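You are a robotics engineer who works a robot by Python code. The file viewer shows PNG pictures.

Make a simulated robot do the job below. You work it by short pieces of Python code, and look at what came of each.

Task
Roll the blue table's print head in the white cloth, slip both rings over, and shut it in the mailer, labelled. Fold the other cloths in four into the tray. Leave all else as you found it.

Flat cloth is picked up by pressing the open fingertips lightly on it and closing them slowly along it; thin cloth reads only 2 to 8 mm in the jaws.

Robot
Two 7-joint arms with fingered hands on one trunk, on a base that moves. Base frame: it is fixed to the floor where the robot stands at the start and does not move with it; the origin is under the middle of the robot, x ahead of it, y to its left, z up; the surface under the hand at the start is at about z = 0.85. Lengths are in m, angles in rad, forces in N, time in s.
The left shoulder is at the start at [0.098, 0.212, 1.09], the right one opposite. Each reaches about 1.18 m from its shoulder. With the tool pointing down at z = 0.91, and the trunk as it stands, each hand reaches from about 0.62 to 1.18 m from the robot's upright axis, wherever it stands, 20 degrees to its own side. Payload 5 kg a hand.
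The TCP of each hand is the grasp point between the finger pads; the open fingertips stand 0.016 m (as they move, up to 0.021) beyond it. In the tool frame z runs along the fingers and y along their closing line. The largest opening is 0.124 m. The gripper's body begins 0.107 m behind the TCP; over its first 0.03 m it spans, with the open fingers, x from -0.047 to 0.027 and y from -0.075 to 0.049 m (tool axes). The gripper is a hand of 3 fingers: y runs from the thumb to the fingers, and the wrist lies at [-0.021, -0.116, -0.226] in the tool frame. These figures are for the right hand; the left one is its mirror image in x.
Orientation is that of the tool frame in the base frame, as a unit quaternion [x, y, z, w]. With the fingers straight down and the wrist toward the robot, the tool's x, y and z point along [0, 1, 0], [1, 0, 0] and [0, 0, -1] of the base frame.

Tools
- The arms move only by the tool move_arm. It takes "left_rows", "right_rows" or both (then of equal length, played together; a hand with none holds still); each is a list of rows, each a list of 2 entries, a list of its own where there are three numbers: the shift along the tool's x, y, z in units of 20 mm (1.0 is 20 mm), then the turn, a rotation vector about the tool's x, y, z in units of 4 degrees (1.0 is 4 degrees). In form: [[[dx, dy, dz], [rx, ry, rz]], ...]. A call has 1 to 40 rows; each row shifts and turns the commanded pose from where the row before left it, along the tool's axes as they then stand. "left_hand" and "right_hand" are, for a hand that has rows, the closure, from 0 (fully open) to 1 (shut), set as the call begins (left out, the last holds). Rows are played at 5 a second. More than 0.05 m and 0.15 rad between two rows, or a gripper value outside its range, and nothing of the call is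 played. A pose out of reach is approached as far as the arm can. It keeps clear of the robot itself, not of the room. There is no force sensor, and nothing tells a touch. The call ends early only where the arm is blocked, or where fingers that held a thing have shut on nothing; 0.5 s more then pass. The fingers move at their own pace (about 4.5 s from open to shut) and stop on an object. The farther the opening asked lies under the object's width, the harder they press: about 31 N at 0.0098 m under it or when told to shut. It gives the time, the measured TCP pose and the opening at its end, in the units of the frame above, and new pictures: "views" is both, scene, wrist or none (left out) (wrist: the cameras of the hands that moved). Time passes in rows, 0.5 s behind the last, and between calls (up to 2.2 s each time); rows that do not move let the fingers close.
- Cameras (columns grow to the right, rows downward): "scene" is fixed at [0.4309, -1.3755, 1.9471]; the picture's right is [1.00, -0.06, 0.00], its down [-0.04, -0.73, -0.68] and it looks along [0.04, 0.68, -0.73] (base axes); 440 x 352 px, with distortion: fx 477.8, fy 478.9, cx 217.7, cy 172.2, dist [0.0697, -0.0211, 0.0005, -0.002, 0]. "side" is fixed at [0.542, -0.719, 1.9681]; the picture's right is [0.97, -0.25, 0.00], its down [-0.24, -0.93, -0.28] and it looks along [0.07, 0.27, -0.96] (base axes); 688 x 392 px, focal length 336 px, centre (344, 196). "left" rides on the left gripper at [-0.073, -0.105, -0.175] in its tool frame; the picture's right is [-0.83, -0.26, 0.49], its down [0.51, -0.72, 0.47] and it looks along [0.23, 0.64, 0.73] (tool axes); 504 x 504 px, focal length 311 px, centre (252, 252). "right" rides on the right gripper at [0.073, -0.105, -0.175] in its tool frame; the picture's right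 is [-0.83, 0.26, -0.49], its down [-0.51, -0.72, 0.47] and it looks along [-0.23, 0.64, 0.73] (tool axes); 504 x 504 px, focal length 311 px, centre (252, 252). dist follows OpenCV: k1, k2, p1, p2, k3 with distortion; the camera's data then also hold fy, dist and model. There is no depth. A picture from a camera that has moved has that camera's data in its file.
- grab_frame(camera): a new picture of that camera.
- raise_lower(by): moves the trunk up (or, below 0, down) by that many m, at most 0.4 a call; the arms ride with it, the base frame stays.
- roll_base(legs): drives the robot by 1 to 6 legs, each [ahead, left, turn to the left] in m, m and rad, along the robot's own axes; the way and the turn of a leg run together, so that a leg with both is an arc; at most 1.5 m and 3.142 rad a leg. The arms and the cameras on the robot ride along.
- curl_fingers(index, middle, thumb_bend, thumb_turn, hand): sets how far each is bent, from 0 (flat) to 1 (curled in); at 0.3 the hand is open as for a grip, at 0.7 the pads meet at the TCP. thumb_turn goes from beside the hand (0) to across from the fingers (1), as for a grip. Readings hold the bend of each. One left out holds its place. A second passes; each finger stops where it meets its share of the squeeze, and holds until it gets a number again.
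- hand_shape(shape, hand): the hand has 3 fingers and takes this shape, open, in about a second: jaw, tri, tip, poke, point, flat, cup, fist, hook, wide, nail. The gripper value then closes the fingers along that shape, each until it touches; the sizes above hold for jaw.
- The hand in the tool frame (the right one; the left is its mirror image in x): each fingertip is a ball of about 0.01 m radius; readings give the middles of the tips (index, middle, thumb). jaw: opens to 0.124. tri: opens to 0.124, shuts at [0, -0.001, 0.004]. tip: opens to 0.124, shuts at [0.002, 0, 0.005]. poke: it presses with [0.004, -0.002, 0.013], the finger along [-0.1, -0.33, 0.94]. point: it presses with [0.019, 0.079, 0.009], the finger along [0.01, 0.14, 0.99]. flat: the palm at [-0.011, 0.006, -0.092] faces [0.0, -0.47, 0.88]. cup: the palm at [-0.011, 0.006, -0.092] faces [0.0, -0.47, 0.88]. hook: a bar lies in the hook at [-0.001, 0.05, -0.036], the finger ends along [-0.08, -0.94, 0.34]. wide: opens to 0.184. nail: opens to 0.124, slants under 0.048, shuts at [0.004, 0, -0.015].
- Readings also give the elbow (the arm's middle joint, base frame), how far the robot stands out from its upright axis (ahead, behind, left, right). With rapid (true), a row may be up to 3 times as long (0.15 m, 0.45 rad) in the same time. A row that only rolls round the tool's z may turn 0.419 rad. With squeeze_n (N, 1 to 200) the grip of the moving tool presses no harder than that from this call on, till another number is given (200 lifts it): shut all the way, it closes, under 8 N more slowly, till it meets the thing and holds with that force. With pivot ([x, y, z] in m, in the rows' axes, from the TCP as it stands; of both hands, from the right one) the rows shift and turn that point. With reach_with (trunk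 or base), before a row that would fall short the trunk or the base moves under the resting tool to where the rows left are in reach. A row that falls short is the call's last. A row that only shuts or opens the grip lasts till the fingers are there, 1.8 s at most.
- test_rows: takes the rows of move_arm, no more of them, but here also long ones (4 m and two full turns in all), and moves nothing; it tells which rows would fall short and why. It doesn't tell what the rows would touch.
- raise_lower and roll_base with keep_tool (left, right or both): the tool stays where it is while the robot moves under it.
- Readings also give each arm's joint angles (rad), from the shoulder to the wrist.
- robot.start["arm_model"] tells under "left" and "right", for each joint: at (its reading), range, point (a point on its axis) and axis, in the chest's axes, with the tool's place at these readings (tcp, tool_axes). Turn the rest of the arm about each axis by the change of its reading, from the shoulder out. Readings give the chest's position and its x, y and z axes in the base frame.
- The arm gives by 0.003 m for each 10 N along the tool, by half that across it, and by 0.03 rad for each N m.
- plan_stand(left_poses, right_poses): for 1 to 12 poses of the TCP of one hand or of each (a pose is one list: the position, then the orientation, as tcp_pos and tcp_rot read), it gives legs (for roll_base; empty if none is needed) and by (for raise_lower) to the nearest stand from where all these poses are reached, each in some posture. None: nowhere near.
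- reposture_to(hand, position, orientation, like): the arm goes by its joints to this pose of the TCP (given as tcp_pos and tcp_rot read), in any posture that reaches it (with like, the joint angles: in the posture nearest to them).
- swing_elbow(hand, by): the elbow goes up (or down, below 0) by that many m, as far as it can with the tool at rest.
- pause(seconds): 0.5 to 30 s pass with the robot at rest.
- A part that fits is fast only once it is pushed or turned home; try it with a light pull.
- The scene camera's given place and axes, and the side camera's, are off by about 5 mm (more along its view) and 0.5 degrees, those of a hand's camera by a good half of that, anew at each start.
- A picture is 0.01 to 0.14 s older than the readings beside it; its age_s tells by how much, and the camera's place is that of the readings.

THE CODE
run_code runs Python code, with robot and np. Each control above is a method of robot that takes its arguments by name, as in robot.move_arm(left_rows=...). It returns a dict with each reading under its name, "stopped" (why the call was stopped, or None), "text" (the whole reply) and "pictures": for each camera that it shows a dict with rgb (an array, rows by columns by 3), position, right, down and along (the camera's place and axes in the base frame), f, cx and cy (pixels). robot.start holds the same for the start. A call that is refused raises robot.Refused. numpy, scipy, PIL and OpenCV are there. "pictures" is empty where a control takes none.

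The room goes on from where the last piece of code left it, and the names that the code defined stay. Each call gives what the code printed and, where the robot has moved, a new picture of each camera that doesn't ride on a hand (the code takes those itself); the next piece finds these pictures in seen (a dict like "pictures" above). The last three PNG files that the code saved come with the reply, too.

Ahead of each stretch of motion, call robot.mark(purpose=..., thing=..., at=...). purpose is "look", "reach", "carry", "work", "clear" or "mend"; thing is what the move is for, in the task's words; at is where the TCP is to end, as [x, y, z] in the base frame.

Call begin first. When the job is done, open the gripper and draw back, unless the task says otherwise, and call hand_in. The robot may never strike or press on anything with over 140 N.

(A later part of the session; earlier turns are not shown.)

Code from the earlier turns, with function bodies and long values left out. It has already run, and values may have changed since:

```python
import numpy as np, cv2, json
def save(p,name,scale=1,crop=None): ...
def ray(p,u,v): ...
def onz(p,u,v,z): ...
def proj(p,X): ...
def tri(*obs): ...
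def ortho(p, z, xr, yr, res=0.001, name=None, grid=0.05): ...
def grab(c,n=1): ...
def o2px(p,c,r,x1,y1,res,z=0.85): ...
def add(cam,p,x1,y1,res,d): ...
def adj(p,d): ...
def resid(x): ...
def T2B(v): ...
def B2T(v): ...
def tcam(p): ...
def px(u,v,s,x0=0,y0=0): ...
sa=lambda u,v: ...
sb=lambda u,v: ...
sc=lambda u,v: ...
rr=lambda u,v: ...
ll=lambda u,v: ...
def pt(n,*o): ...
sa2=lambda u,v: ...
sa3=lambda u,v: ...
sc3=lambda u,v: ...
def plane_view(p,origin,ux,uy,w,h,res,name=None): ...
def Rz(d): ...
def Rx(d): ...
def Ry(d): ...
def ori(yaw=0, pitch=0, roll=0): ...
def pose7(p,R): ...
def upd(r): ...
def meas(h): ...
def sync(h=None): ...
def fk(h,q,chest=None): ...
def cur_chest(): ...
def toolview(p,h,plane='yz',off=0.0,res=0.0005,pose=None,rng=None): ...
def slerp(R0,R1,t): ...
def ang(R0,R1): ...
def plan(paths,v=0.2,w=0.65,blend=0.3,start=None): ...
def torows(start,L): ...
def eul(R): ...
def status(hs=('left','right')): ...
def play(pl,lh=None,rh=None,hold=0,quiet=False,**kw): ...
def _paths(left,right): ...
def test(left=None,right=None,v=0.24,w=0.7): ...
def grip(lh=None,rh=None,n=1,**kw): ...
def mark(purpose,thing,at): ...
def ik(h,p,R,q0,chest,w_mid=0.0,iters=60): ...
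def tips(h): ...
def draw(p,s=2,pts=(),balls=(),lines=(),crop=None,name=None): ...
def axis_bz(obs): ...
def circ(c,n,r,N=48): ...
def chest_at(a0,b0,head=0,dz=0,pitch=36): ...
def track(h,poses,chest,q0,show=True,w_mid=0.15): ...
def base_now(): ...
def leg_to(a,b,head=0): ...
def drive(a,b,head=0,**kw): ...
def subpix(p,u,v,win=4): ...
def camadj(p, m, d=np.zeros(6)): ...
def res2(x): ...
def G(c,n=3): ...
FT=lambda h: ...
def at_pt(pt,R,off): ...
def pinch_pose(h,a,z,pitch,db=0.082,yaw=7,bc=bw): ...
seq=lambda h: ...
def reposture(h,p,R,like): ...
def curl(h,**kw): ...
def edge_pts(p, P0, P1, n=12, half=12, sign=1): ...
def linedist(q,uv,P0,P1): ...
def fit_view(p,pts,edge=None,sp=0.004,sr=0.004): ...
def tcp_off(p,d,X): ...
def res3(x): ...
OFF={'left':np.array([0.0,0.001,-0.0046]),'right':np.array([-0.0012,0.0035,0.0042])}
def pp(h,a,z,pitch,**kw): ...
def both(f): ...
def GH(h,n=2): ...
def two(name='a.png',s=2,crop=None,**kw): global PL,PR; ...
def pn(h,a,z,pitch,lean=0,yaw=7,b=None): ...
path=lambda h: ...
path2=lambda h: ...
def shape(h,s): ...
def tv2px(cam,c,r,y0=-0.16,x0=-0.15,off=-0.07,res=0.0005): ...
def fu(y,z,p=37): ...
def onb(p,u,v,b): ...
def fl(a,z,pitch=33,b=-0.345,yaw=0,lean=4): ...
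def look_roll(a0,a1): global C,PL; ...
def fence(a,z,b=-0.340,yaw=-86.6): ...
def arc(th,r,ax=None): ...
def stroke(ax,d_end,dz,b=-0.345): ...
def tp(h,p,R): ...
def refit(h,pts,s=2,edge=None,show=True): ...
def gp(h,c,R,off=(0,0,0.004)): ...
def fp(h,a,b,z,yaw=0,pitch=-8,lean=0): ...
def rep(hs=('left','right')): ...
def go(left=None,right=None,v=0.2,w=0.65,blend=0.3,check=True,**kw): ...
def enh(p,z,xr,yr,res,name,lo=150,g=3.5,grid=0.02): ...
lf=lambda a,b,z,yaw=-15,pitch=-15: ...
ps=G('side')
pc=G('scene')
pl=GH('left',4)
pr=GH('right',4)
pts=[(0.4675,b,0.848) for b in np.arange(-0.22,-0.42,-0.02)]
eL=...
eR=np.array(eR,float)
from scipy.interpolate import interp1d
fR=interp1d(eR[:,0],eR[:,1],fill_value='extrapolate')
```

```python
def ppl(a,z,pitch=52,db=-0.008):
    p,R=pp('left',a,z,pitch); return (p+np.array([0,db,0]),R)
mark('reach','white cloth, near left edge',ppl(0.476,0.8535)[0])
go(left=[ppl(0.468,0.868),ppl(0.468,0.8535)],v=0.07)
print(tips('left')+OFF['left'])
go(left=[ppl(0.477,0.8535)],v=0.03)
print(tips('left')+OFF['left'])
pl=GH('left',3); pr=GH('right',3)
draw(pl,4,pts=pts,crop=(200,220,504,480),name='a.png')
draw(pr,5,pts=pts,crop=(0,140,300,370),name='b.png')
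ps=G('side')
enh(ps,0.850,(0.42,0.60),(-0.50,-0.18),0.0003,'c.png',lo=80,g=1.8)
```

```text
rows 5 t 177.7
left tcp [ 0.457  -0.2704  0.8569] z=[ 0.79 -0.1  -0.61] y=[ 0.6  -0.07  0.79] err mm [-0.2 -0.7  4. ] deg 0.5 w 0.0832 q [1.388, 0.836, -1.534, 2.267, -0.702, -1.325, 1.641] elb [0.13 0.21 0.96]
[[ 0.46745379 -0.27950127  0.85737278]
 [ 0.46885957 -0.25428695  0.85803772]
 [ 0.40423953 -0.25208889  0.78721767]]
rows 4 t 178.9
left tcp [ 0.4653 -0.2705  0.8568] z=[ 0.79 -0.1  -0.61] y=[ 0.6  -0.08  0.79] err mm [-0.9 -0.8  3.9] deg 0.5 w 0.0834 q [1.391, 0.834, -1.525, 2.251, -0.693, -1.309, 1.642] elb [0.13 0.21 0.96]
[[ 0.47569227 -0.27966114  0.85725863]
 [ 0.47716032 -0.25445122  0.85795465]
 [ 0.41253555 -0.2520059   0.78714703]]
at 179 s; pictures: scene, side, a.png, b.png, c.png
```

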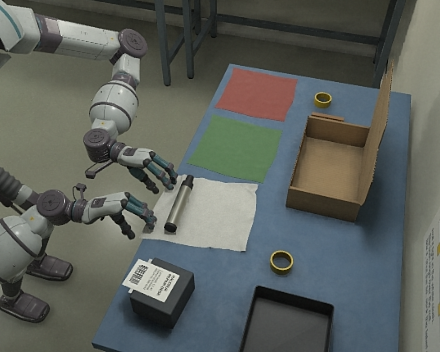

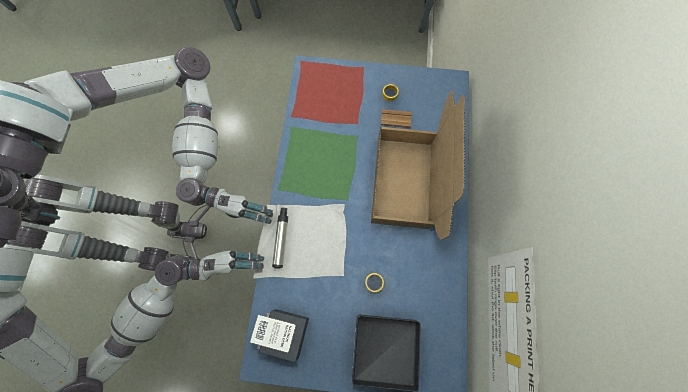

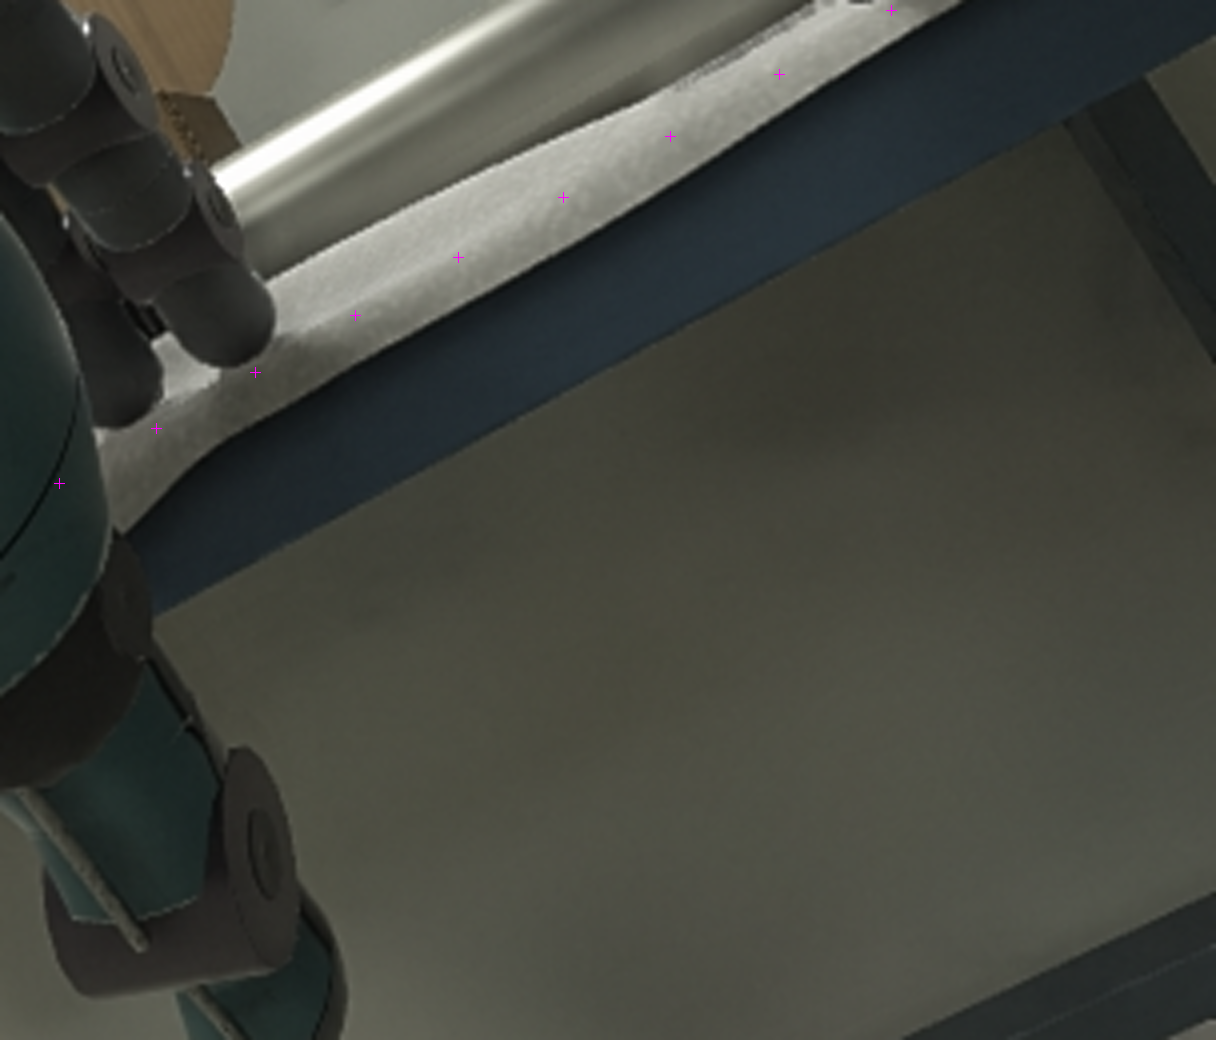

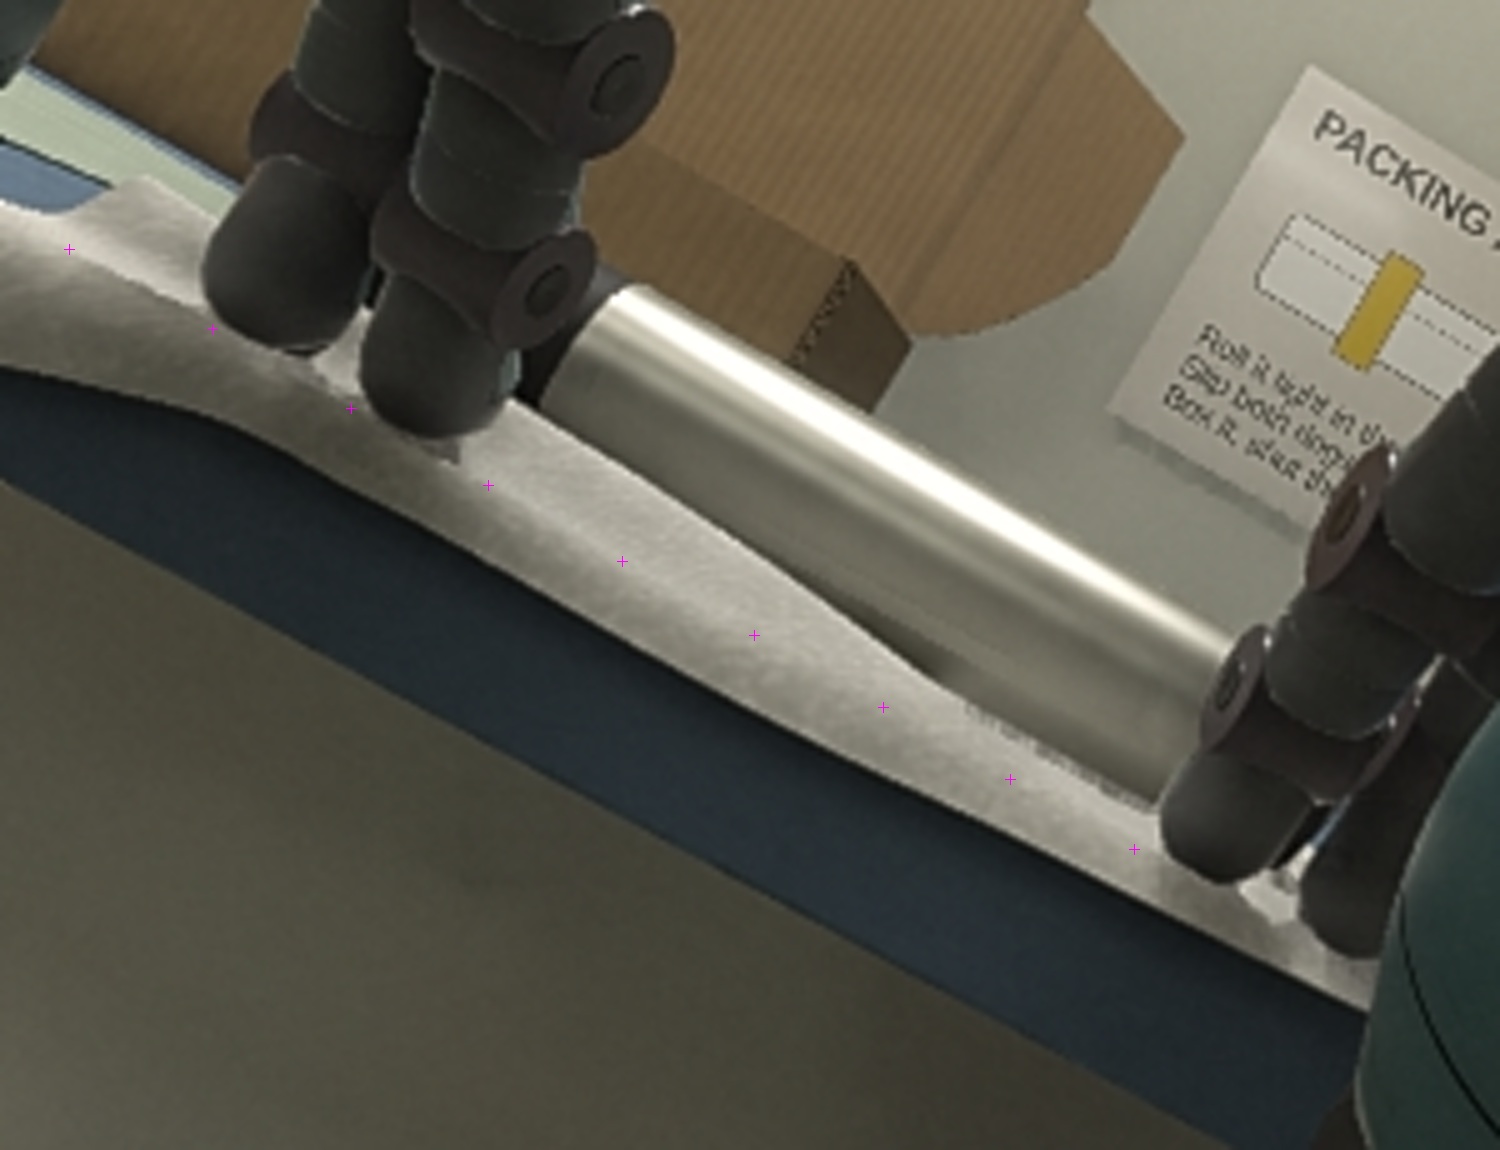

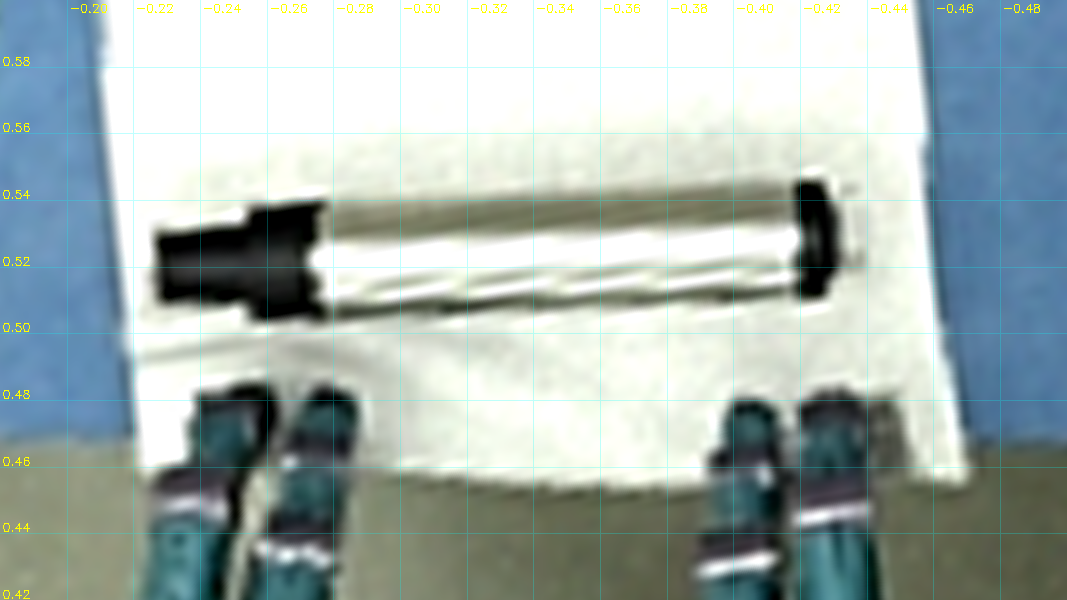

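```python
go(left=[ppl(0.4835,0.8535,45)],v=0.03)
print(tips('left')+OFF['left'])
curl('left',thumb_bend=0.58)
print(tips('left')+OFF['left'])
pl=GH('left',3); pr=GH('right',3); pc=G('scene')
draw(pl,4,pts=pts,crop=(200,220,504,480),name='a.png')
draw(pr,5,pts=pts,crop=(0,120,250,330),name='b.png')
draw(pc,8,pts=pts,crop=(120,150,220,260),name='c.png')
```

```text
rows 3 t 180.1
left tcp [ 0.4713 -0.2701  0.8584] z=[ 0.71 -0.09 -0.7 ] y=[ 0.69 -0.09  0.72] err mm [-0.8 -0.4  4.2] deg 0.9 w 0.083 q [1.431, 0.836, -1.492, 2.271, -0.503, -1.3, 1.574] elb [0.14 0.21 0.97]
[[ 0.48113083 -0.27937423  0.85727613]
 [ 0.48379331 -0.25411142  0.85838595]
 [ 0.41159398 -0.2506313   0.79536845]]
left curl None [0.69, 0.69, 0.58, 1.0] [[-0.009, 0.0102, 0.0055], [0.0157, 0.0106, 0.0042], [0.0037, -0.0315, 0.0039]] 0.0284
[[ 0.4811897  -0.27924564  0.85727613]
 [ 0.48362229 -0.25465974  0.85852357]
 [ 0.4528476  -0.26281499  0.8284751 ]]
at 182 s; pictures: scene, side, a.png, b.png, c.png
```

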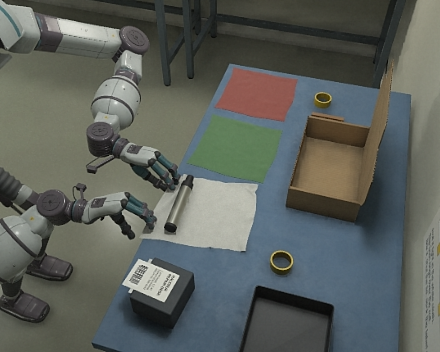

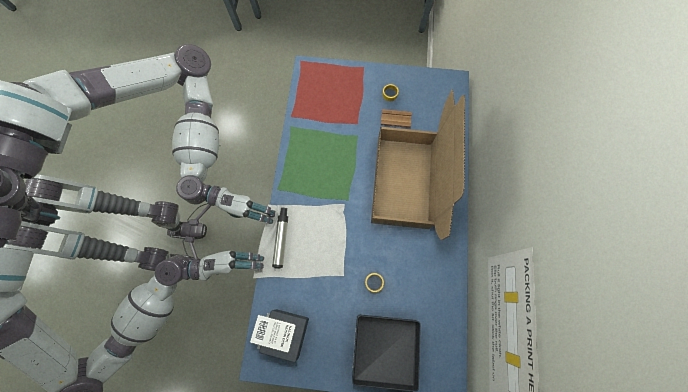

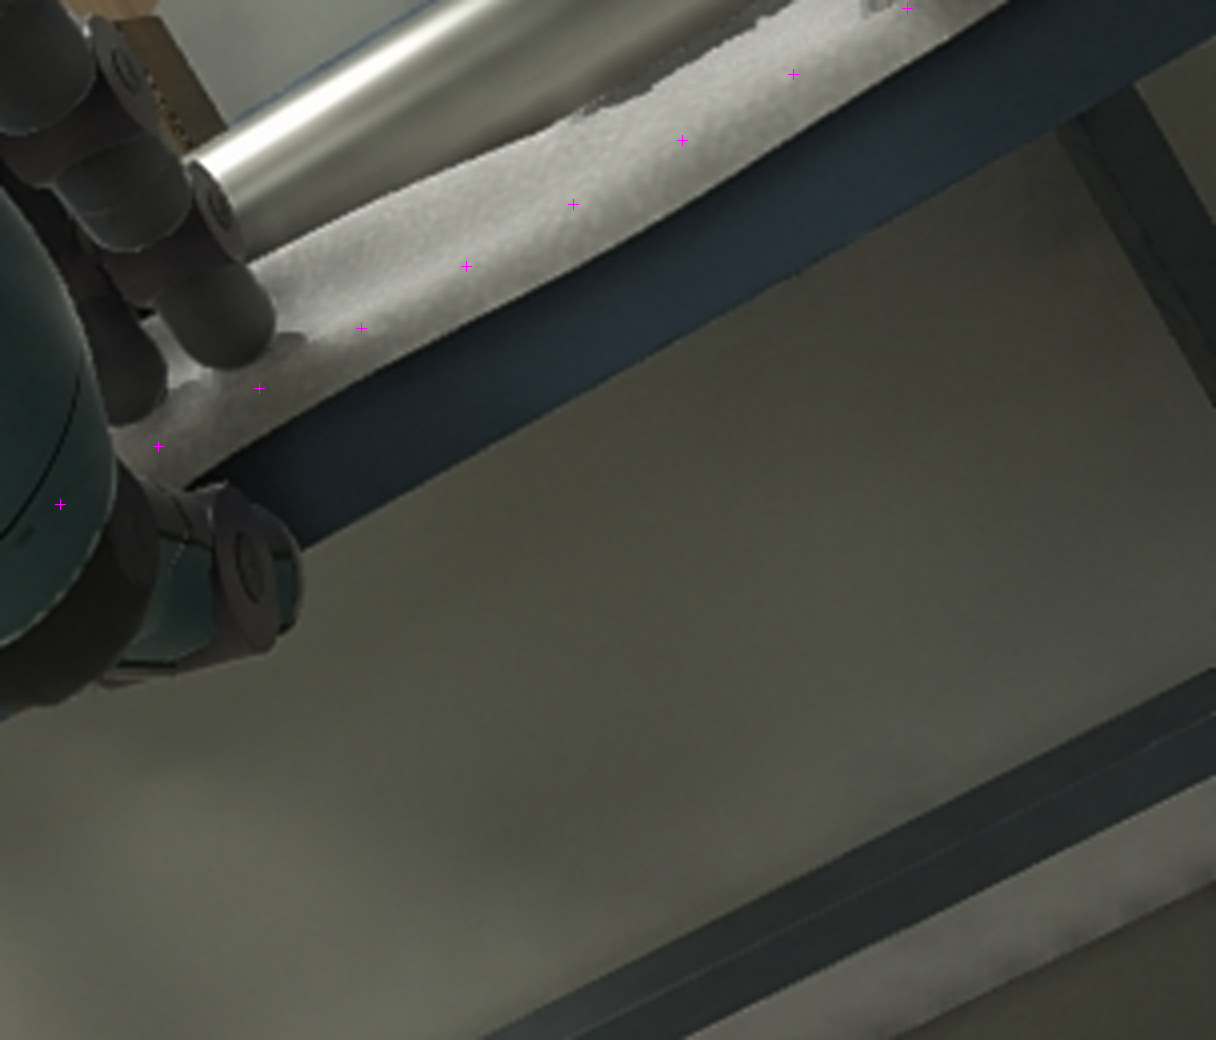

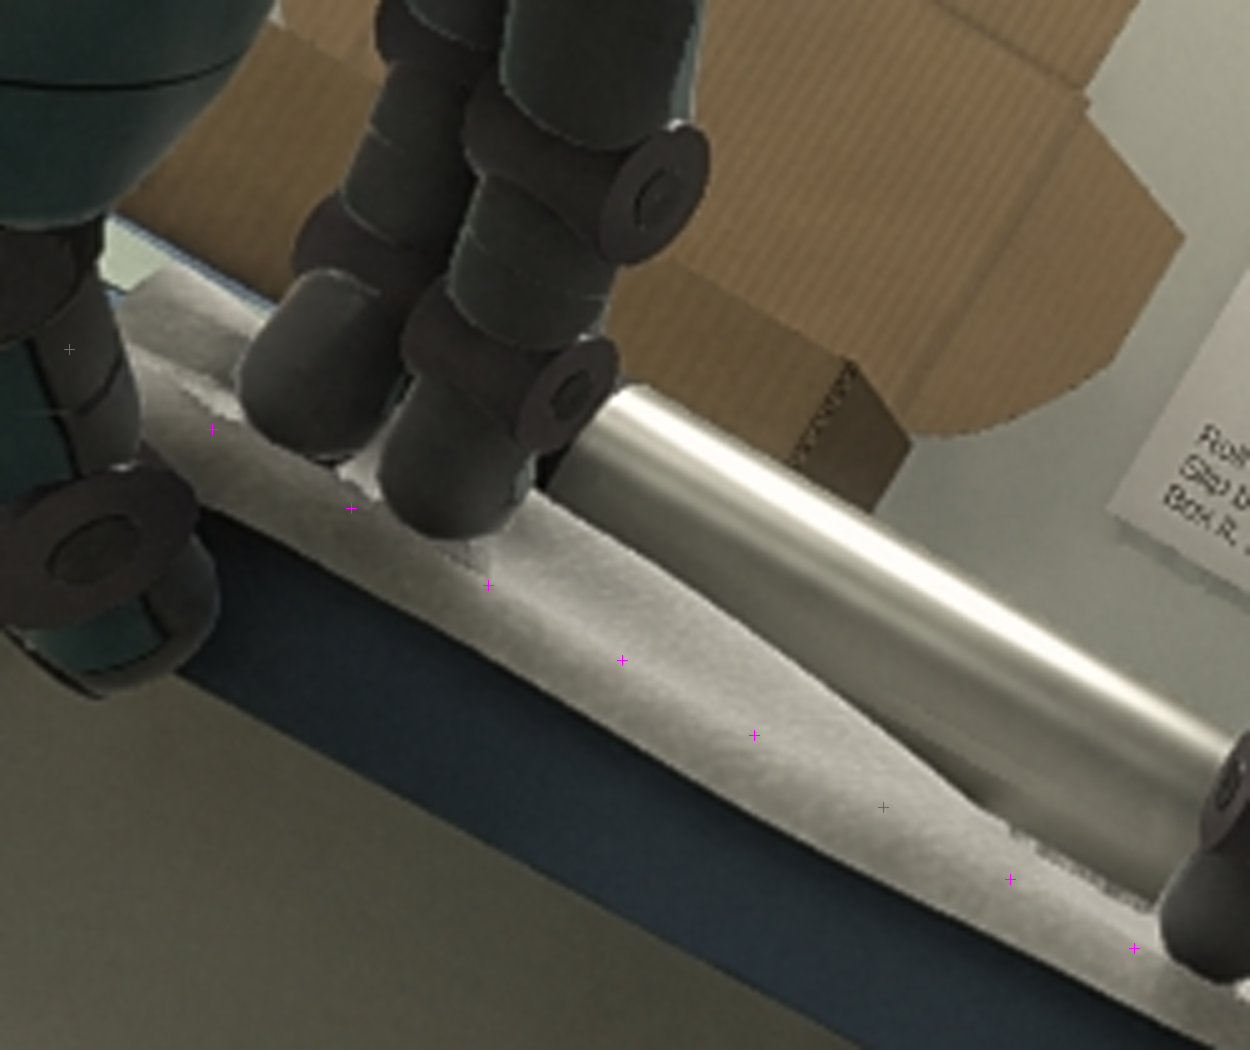

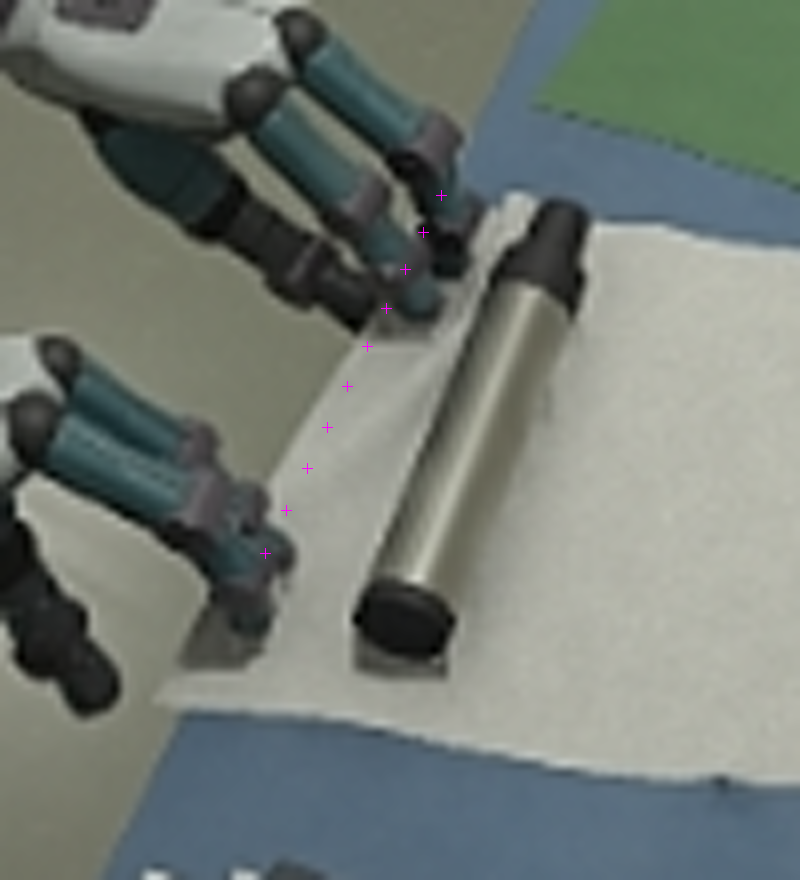

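```python
curl('left',thumb_bend=0.635)
print(tips('left')+OFF['left'])
go(left=[ppl(0.4805,0.8535,38),ppl(0.473,0.8538,36)],v=0.03,w=0.3)
print(tips('left')+OFF['left'])
pl=GH('left',3); pr=GH('right',3); pc=G('scene')
draw(pl,4,pts=pts,crop=(200,220,504,480),name='a.png')
draw(pr,5,pts=pts,crop=(0,120,250,330),name='b.png')
draw(pc,8,pts=pts,crop=(120,150,220,260),name='c.png')
```

```text
left curl None [0.68, 0.68, 0.63, 1.0] [[-0.0092, 0.0114, 0.0063], [0.0141, 0.0117, 0.0064], [0.0003, -0.0209, 0.0033]] 0.0178
[[ 0.48190328 -0.27955045  0.85745475]
 [ 0.48509629 -0.25646882  0.85763771]
 [ 0.45860201 -0.26700329  0.83642715]]
rows 5 t 184.3
left tcp [ 0.4621 -0.2704  0.8603] z=[ 0.6  -0.08 -0.8 ] y=[ 0.79 -0.1   0.6 ] err mm [ 1.  -0.8  4. ] deg 1.0 w 0.0192 q [1.489, 0.84, -1.468, 2.309, -0.257, -1.332, 1.496] elb [0.15 0.21 0.99]
[[ 0.47171404 -0.27945657  0.8576762 ]
 [ 0.47936295 -0.25583039  0.85801994]
 [ 0.44776188 -0.26694982  0.83911939]]
at 184 s; pictures: scene, side, a.png, b.png, c.png
```

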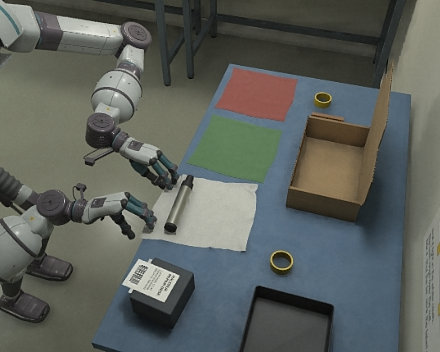

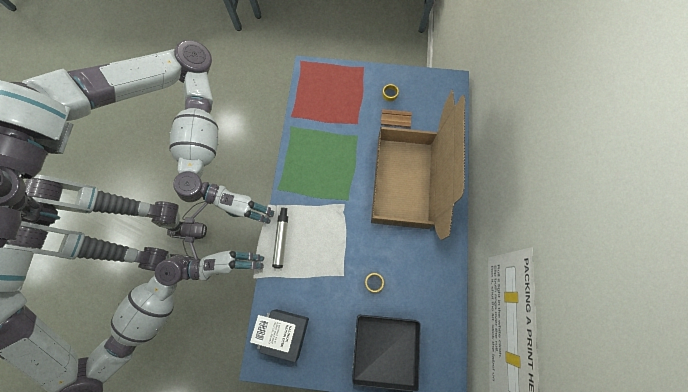

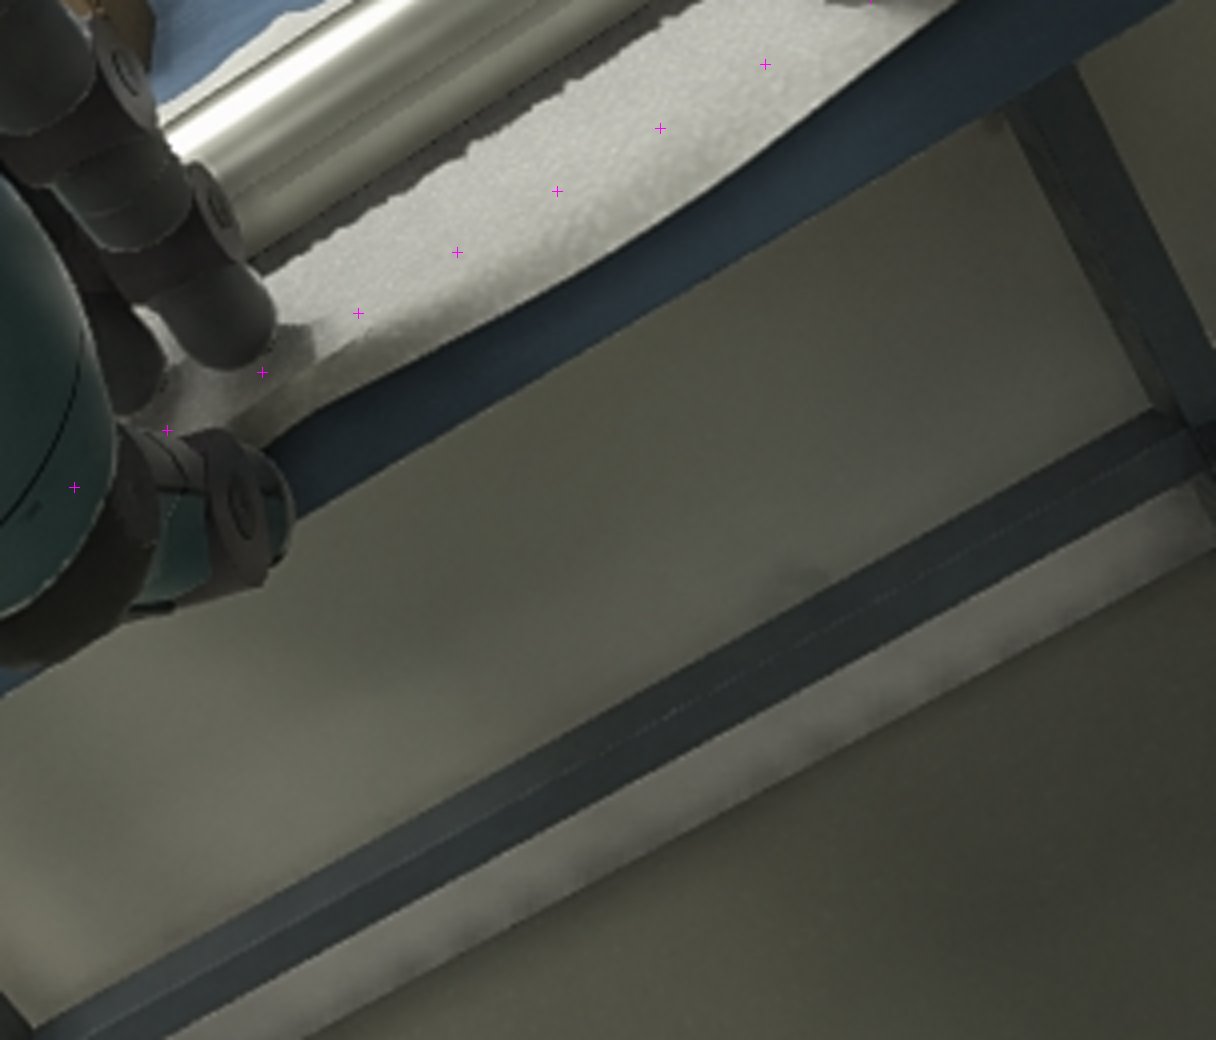

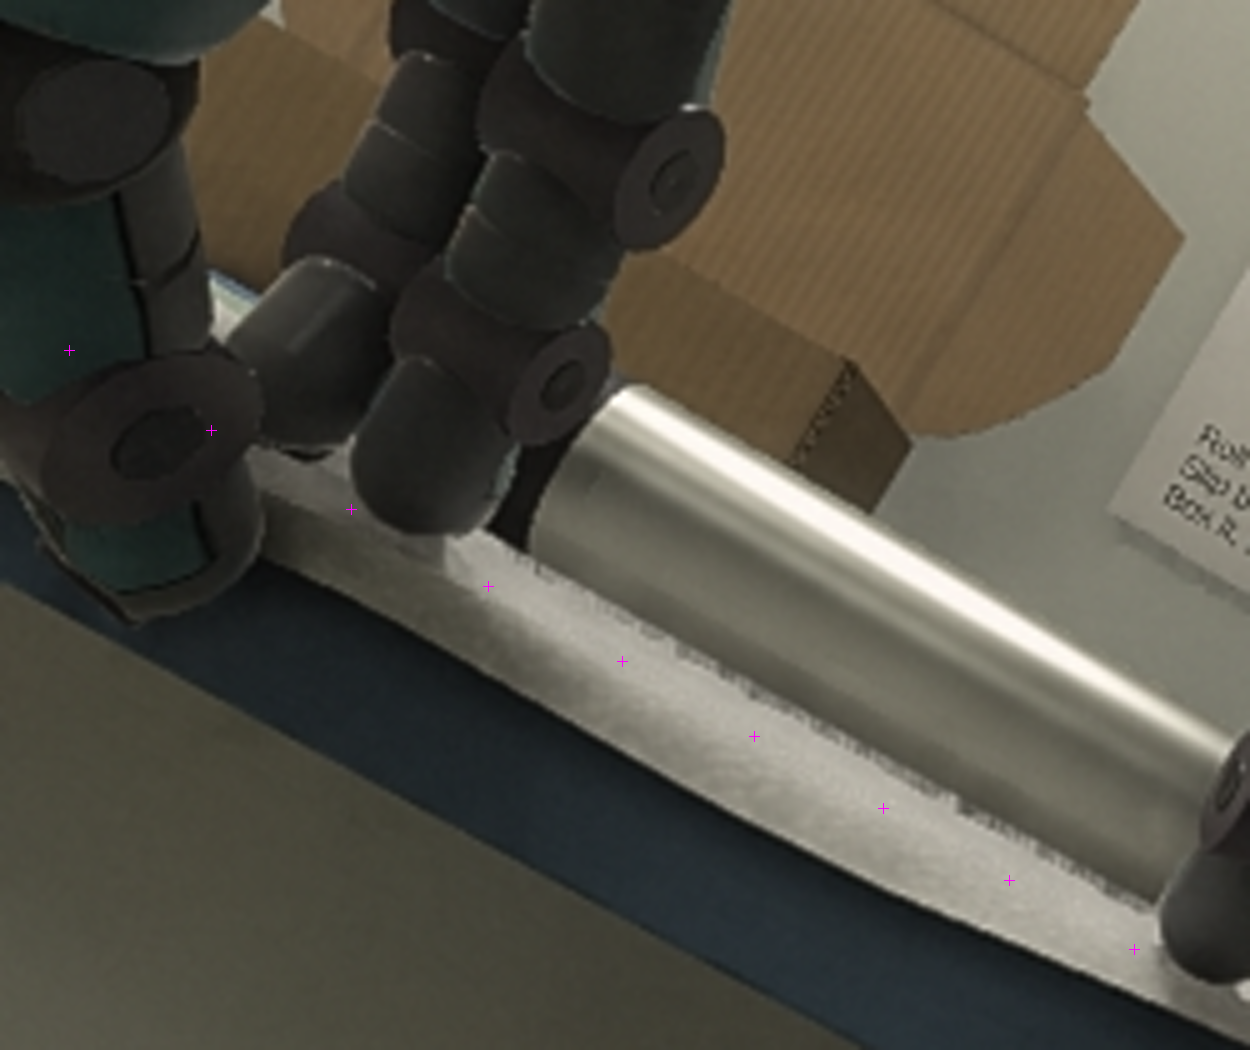

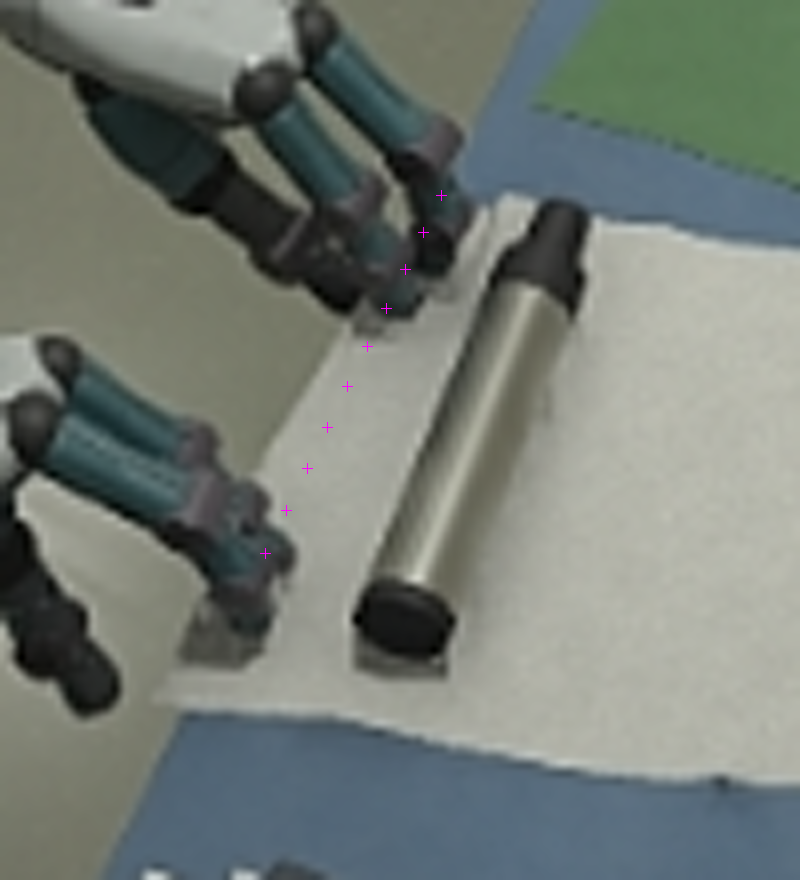

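```python
mark('mend','white cloth, hanging near left edge',ppl(0.473,0.8538,64)[0])
print(test(left=[ppl(0.473,0.8540,64)]))
curl('left',thumb_bend=0.54)
go(left=[ppl(0.473,0.8542,50),ppl(0.473,0.8542,64)],v=0.05,w=0.4)
print(tips('left')+OFF['left'])
curl('left',thumb_bend=0.645)
print(tips('left')+OFF['left'])
pl=GH('left',3); pr=GH('right',3); ps=G('side')
draw(pl,4,pts=pts,crop=(200,220,504,480),name='a.png')
draw(pr,5,pts=pts,crop=(0,120,250,330),name='b.png')
enh(ps,0.842,(0.42,0.60),(-0.50,-0.18),0.0003,'c.png',lo=80,g=1.8)
```

```text
test(4 rows, step 1): every row is in reach
left fingertips at the last pose, as now bent (base frame): [[0.344, -0.427, 0.859], [0.358, -0.407, 0.862], [0.336, -0.411, 0.83]]
{'stopped': None, 'text': 'every row is in reach\nleft fingertips at the last pose, as now bent (base frame): [[0.344, -0.427, 0.859], [0.358, -0.407, 0.862], [0.336, -0.411, 0.83]]', 'every row is in reach': '', 'left fingertips at the last pose, as now bent (base frame)': [[0.344, -0.427, 0.859], [0.358, -0.407, 0.862], [0.336, -0.411, 0.83]], 'pictures': {}}
left curl None [0.69, 0.66, 0.6, 1.0] [[-0.0088, 0.0098, 0.0049], [0.0144, 0.0138, 0.006], [0.0039, -0.0353, 0.0039]] 0.032
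rows 8 t 187.3
left tcp [ 0.4633 -0.2703  0.8546] z=[ 0.9  -0.11 -0.43] y=[ 0.43 -0.05  0.9 ] err mm [-0.2 -0.4  3. ] deg 0.5 w 0.0328 q [1.326, 0.817, -1.56, 2.175, -1.012, -1.326, 1.773] elb [0.12 0.21 0.93]
[[ 0.47165099 -0.27897627  0.85786644]
 [ 0.47350639 -0.25522424  0.85816389]
 [ 0.45214712 -0.26395722  0.81646333]]
left curl None [0.68, 0.68, 0.64, 1.0] [[-0.0102, 0.0128, 0.0064], [0.0152, 0.0118, 0.0042], [-0.0002, -0.0182, 0.0023]] 0.0164
[[ 0.47273909 -0.28052861  0.85817098]
 [ 0.47341313 -0.25502287  0.85822455]
 [ 0.45696941 -0.26852928  0.83199574]]
at 189 s; pictures: scene, side, a.png, b.png, c.png
```

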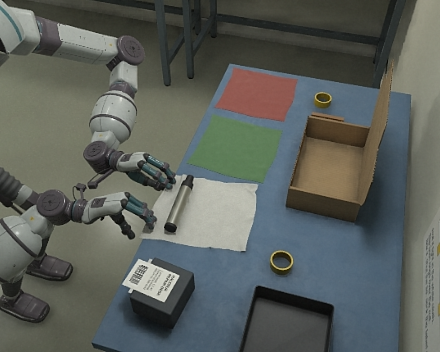

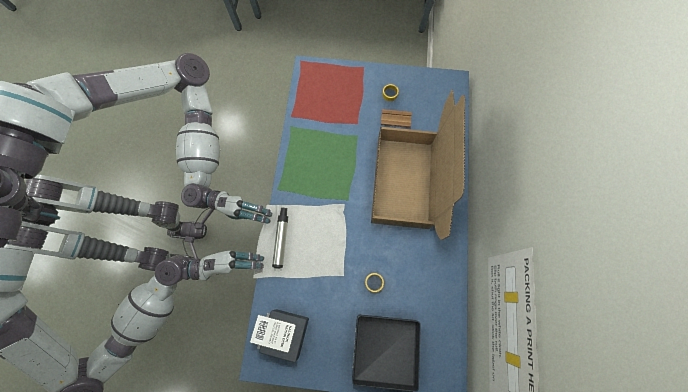

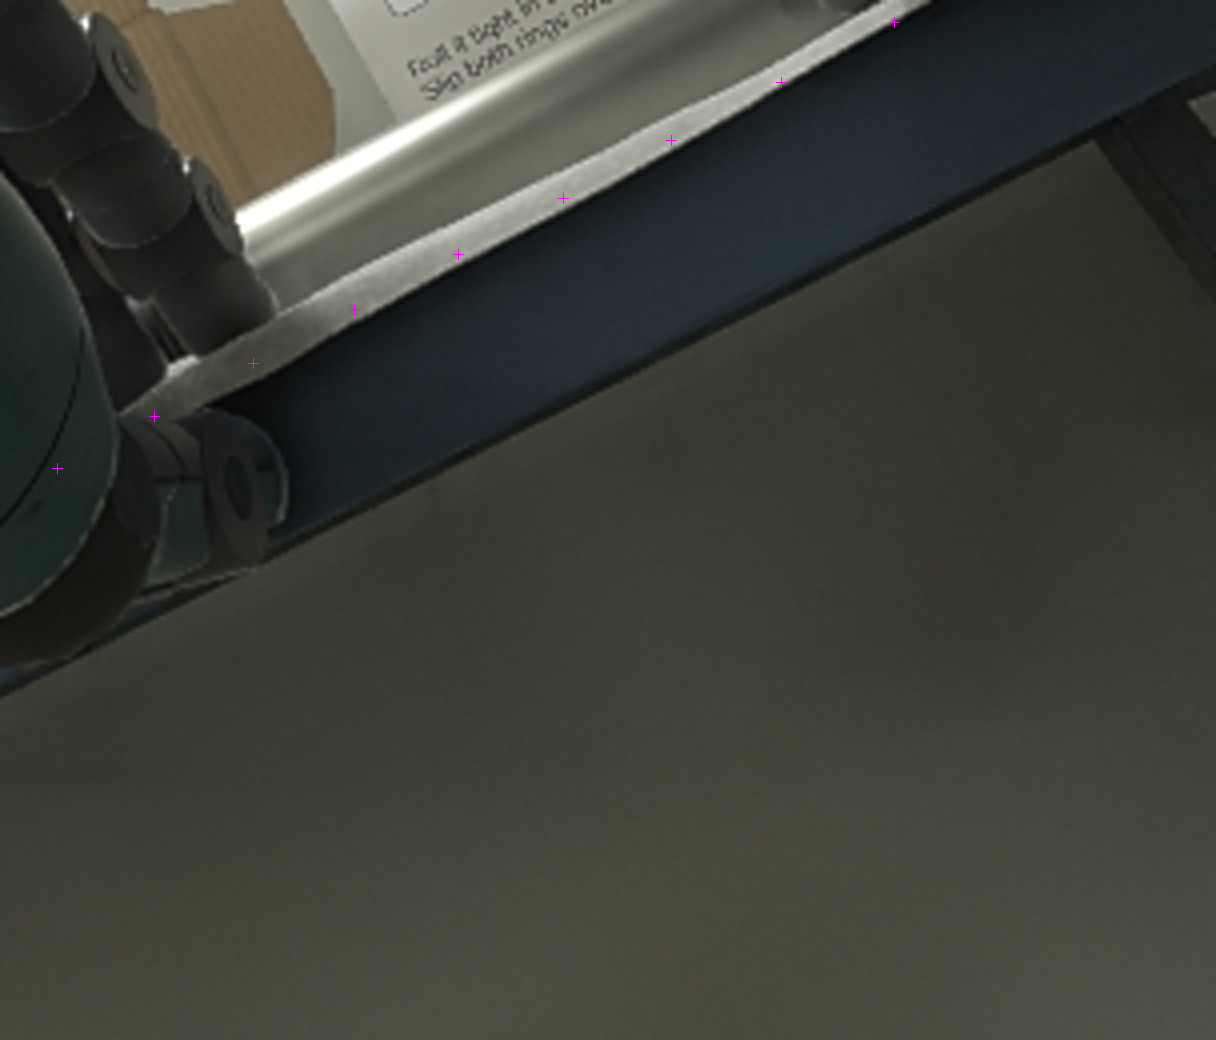

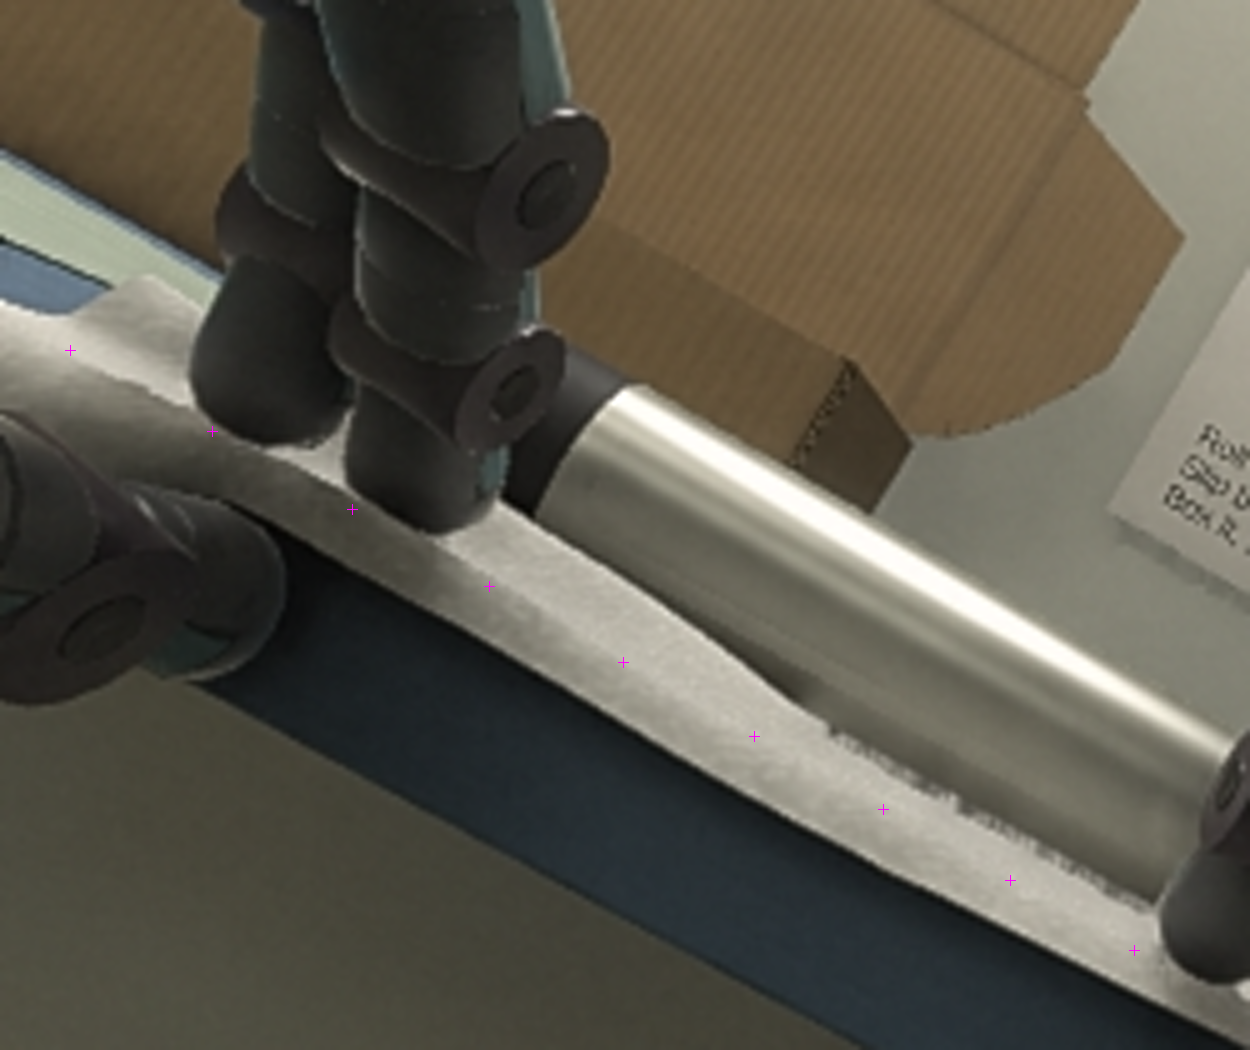

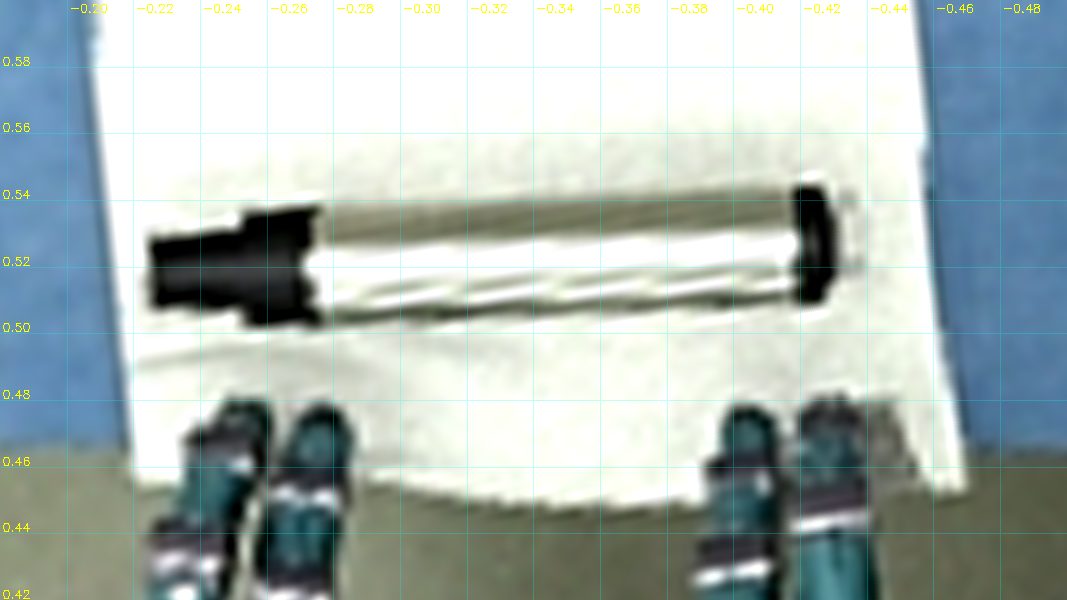

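```python
curl('left',thumb_bend=0.68)
print(tips('left')+OFF['left'])
go(left=[ppl(0.471,0.8542,54),ppl(0.468,0.8543,50)],v=0.03,w=0.3)
print(tips('left')+OFF['left'])
curl('left',thumb_bend=0.78)
print(tips('left')+OFF['left'])
pl=GH('left',3); pr=GH('right',3); ps=G('side')
draw(pl,4,pts=pts,crop=(200,220,504,480),name='a.png')
draw(pr,5,pts=pts,crop=(0,120,250,330),name='b.png')
enh(ps,0.848,(0.42,0.60),(-0.50,-0.18),0.0003,'c.png',lo=80,g=1.8)
```

```text
left curl None [0.68, 0.68, 0.64, 1.0] [[-0.0102, 0.0128, 0.0064], [0.0152, 0.0118, 0.0042], [0.0007, -0.0166, 0.0023]] 0.0136
[[ 0.47212338 -0.28075445  0.85814863]
 [ 0.47274653 -0.25524743  0.85820633]
 [ 0.45707478 -0.26797042  0.83344867]]
rows 6 t 191.8
left tcp [ 0.4574 -0.2702  0.8566] z=[ 0.77 -0.09 -0.63] y=[ 0.63 -0.08  0.77] err mm [ 0.4 -0.5  2.5] deg 0.7 w 0.0124 q [1.382, 0.84, -1.515, 2.274, -0.658, -1.318, 1.62] elb [0.13 0.21 0.96]
[[ 0.46910484 -0.28092067  0.85786136]
 [ 0.47136187 -0.25560783  0.85760426]
 [ 0.45220166 -0.26940894  0.83912736]]
left curl None [0.64, 0.67, 0.73, 1.0] [[-0.009, 0.0153, 0.007], [0.0152, 0.0123, 0.0058], [-0.0006, -0.0008, 0.0004]] 0.0042
[[ 0.47106092 -0.27995235  0.85911422]
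 [ 0.47117208 -0.25558755  0.85755735]
 [ 0.45688675 -0.2697666   0.85082727]]
at 193 s; pictures: scene, side, a.png, b.png, c.png
```

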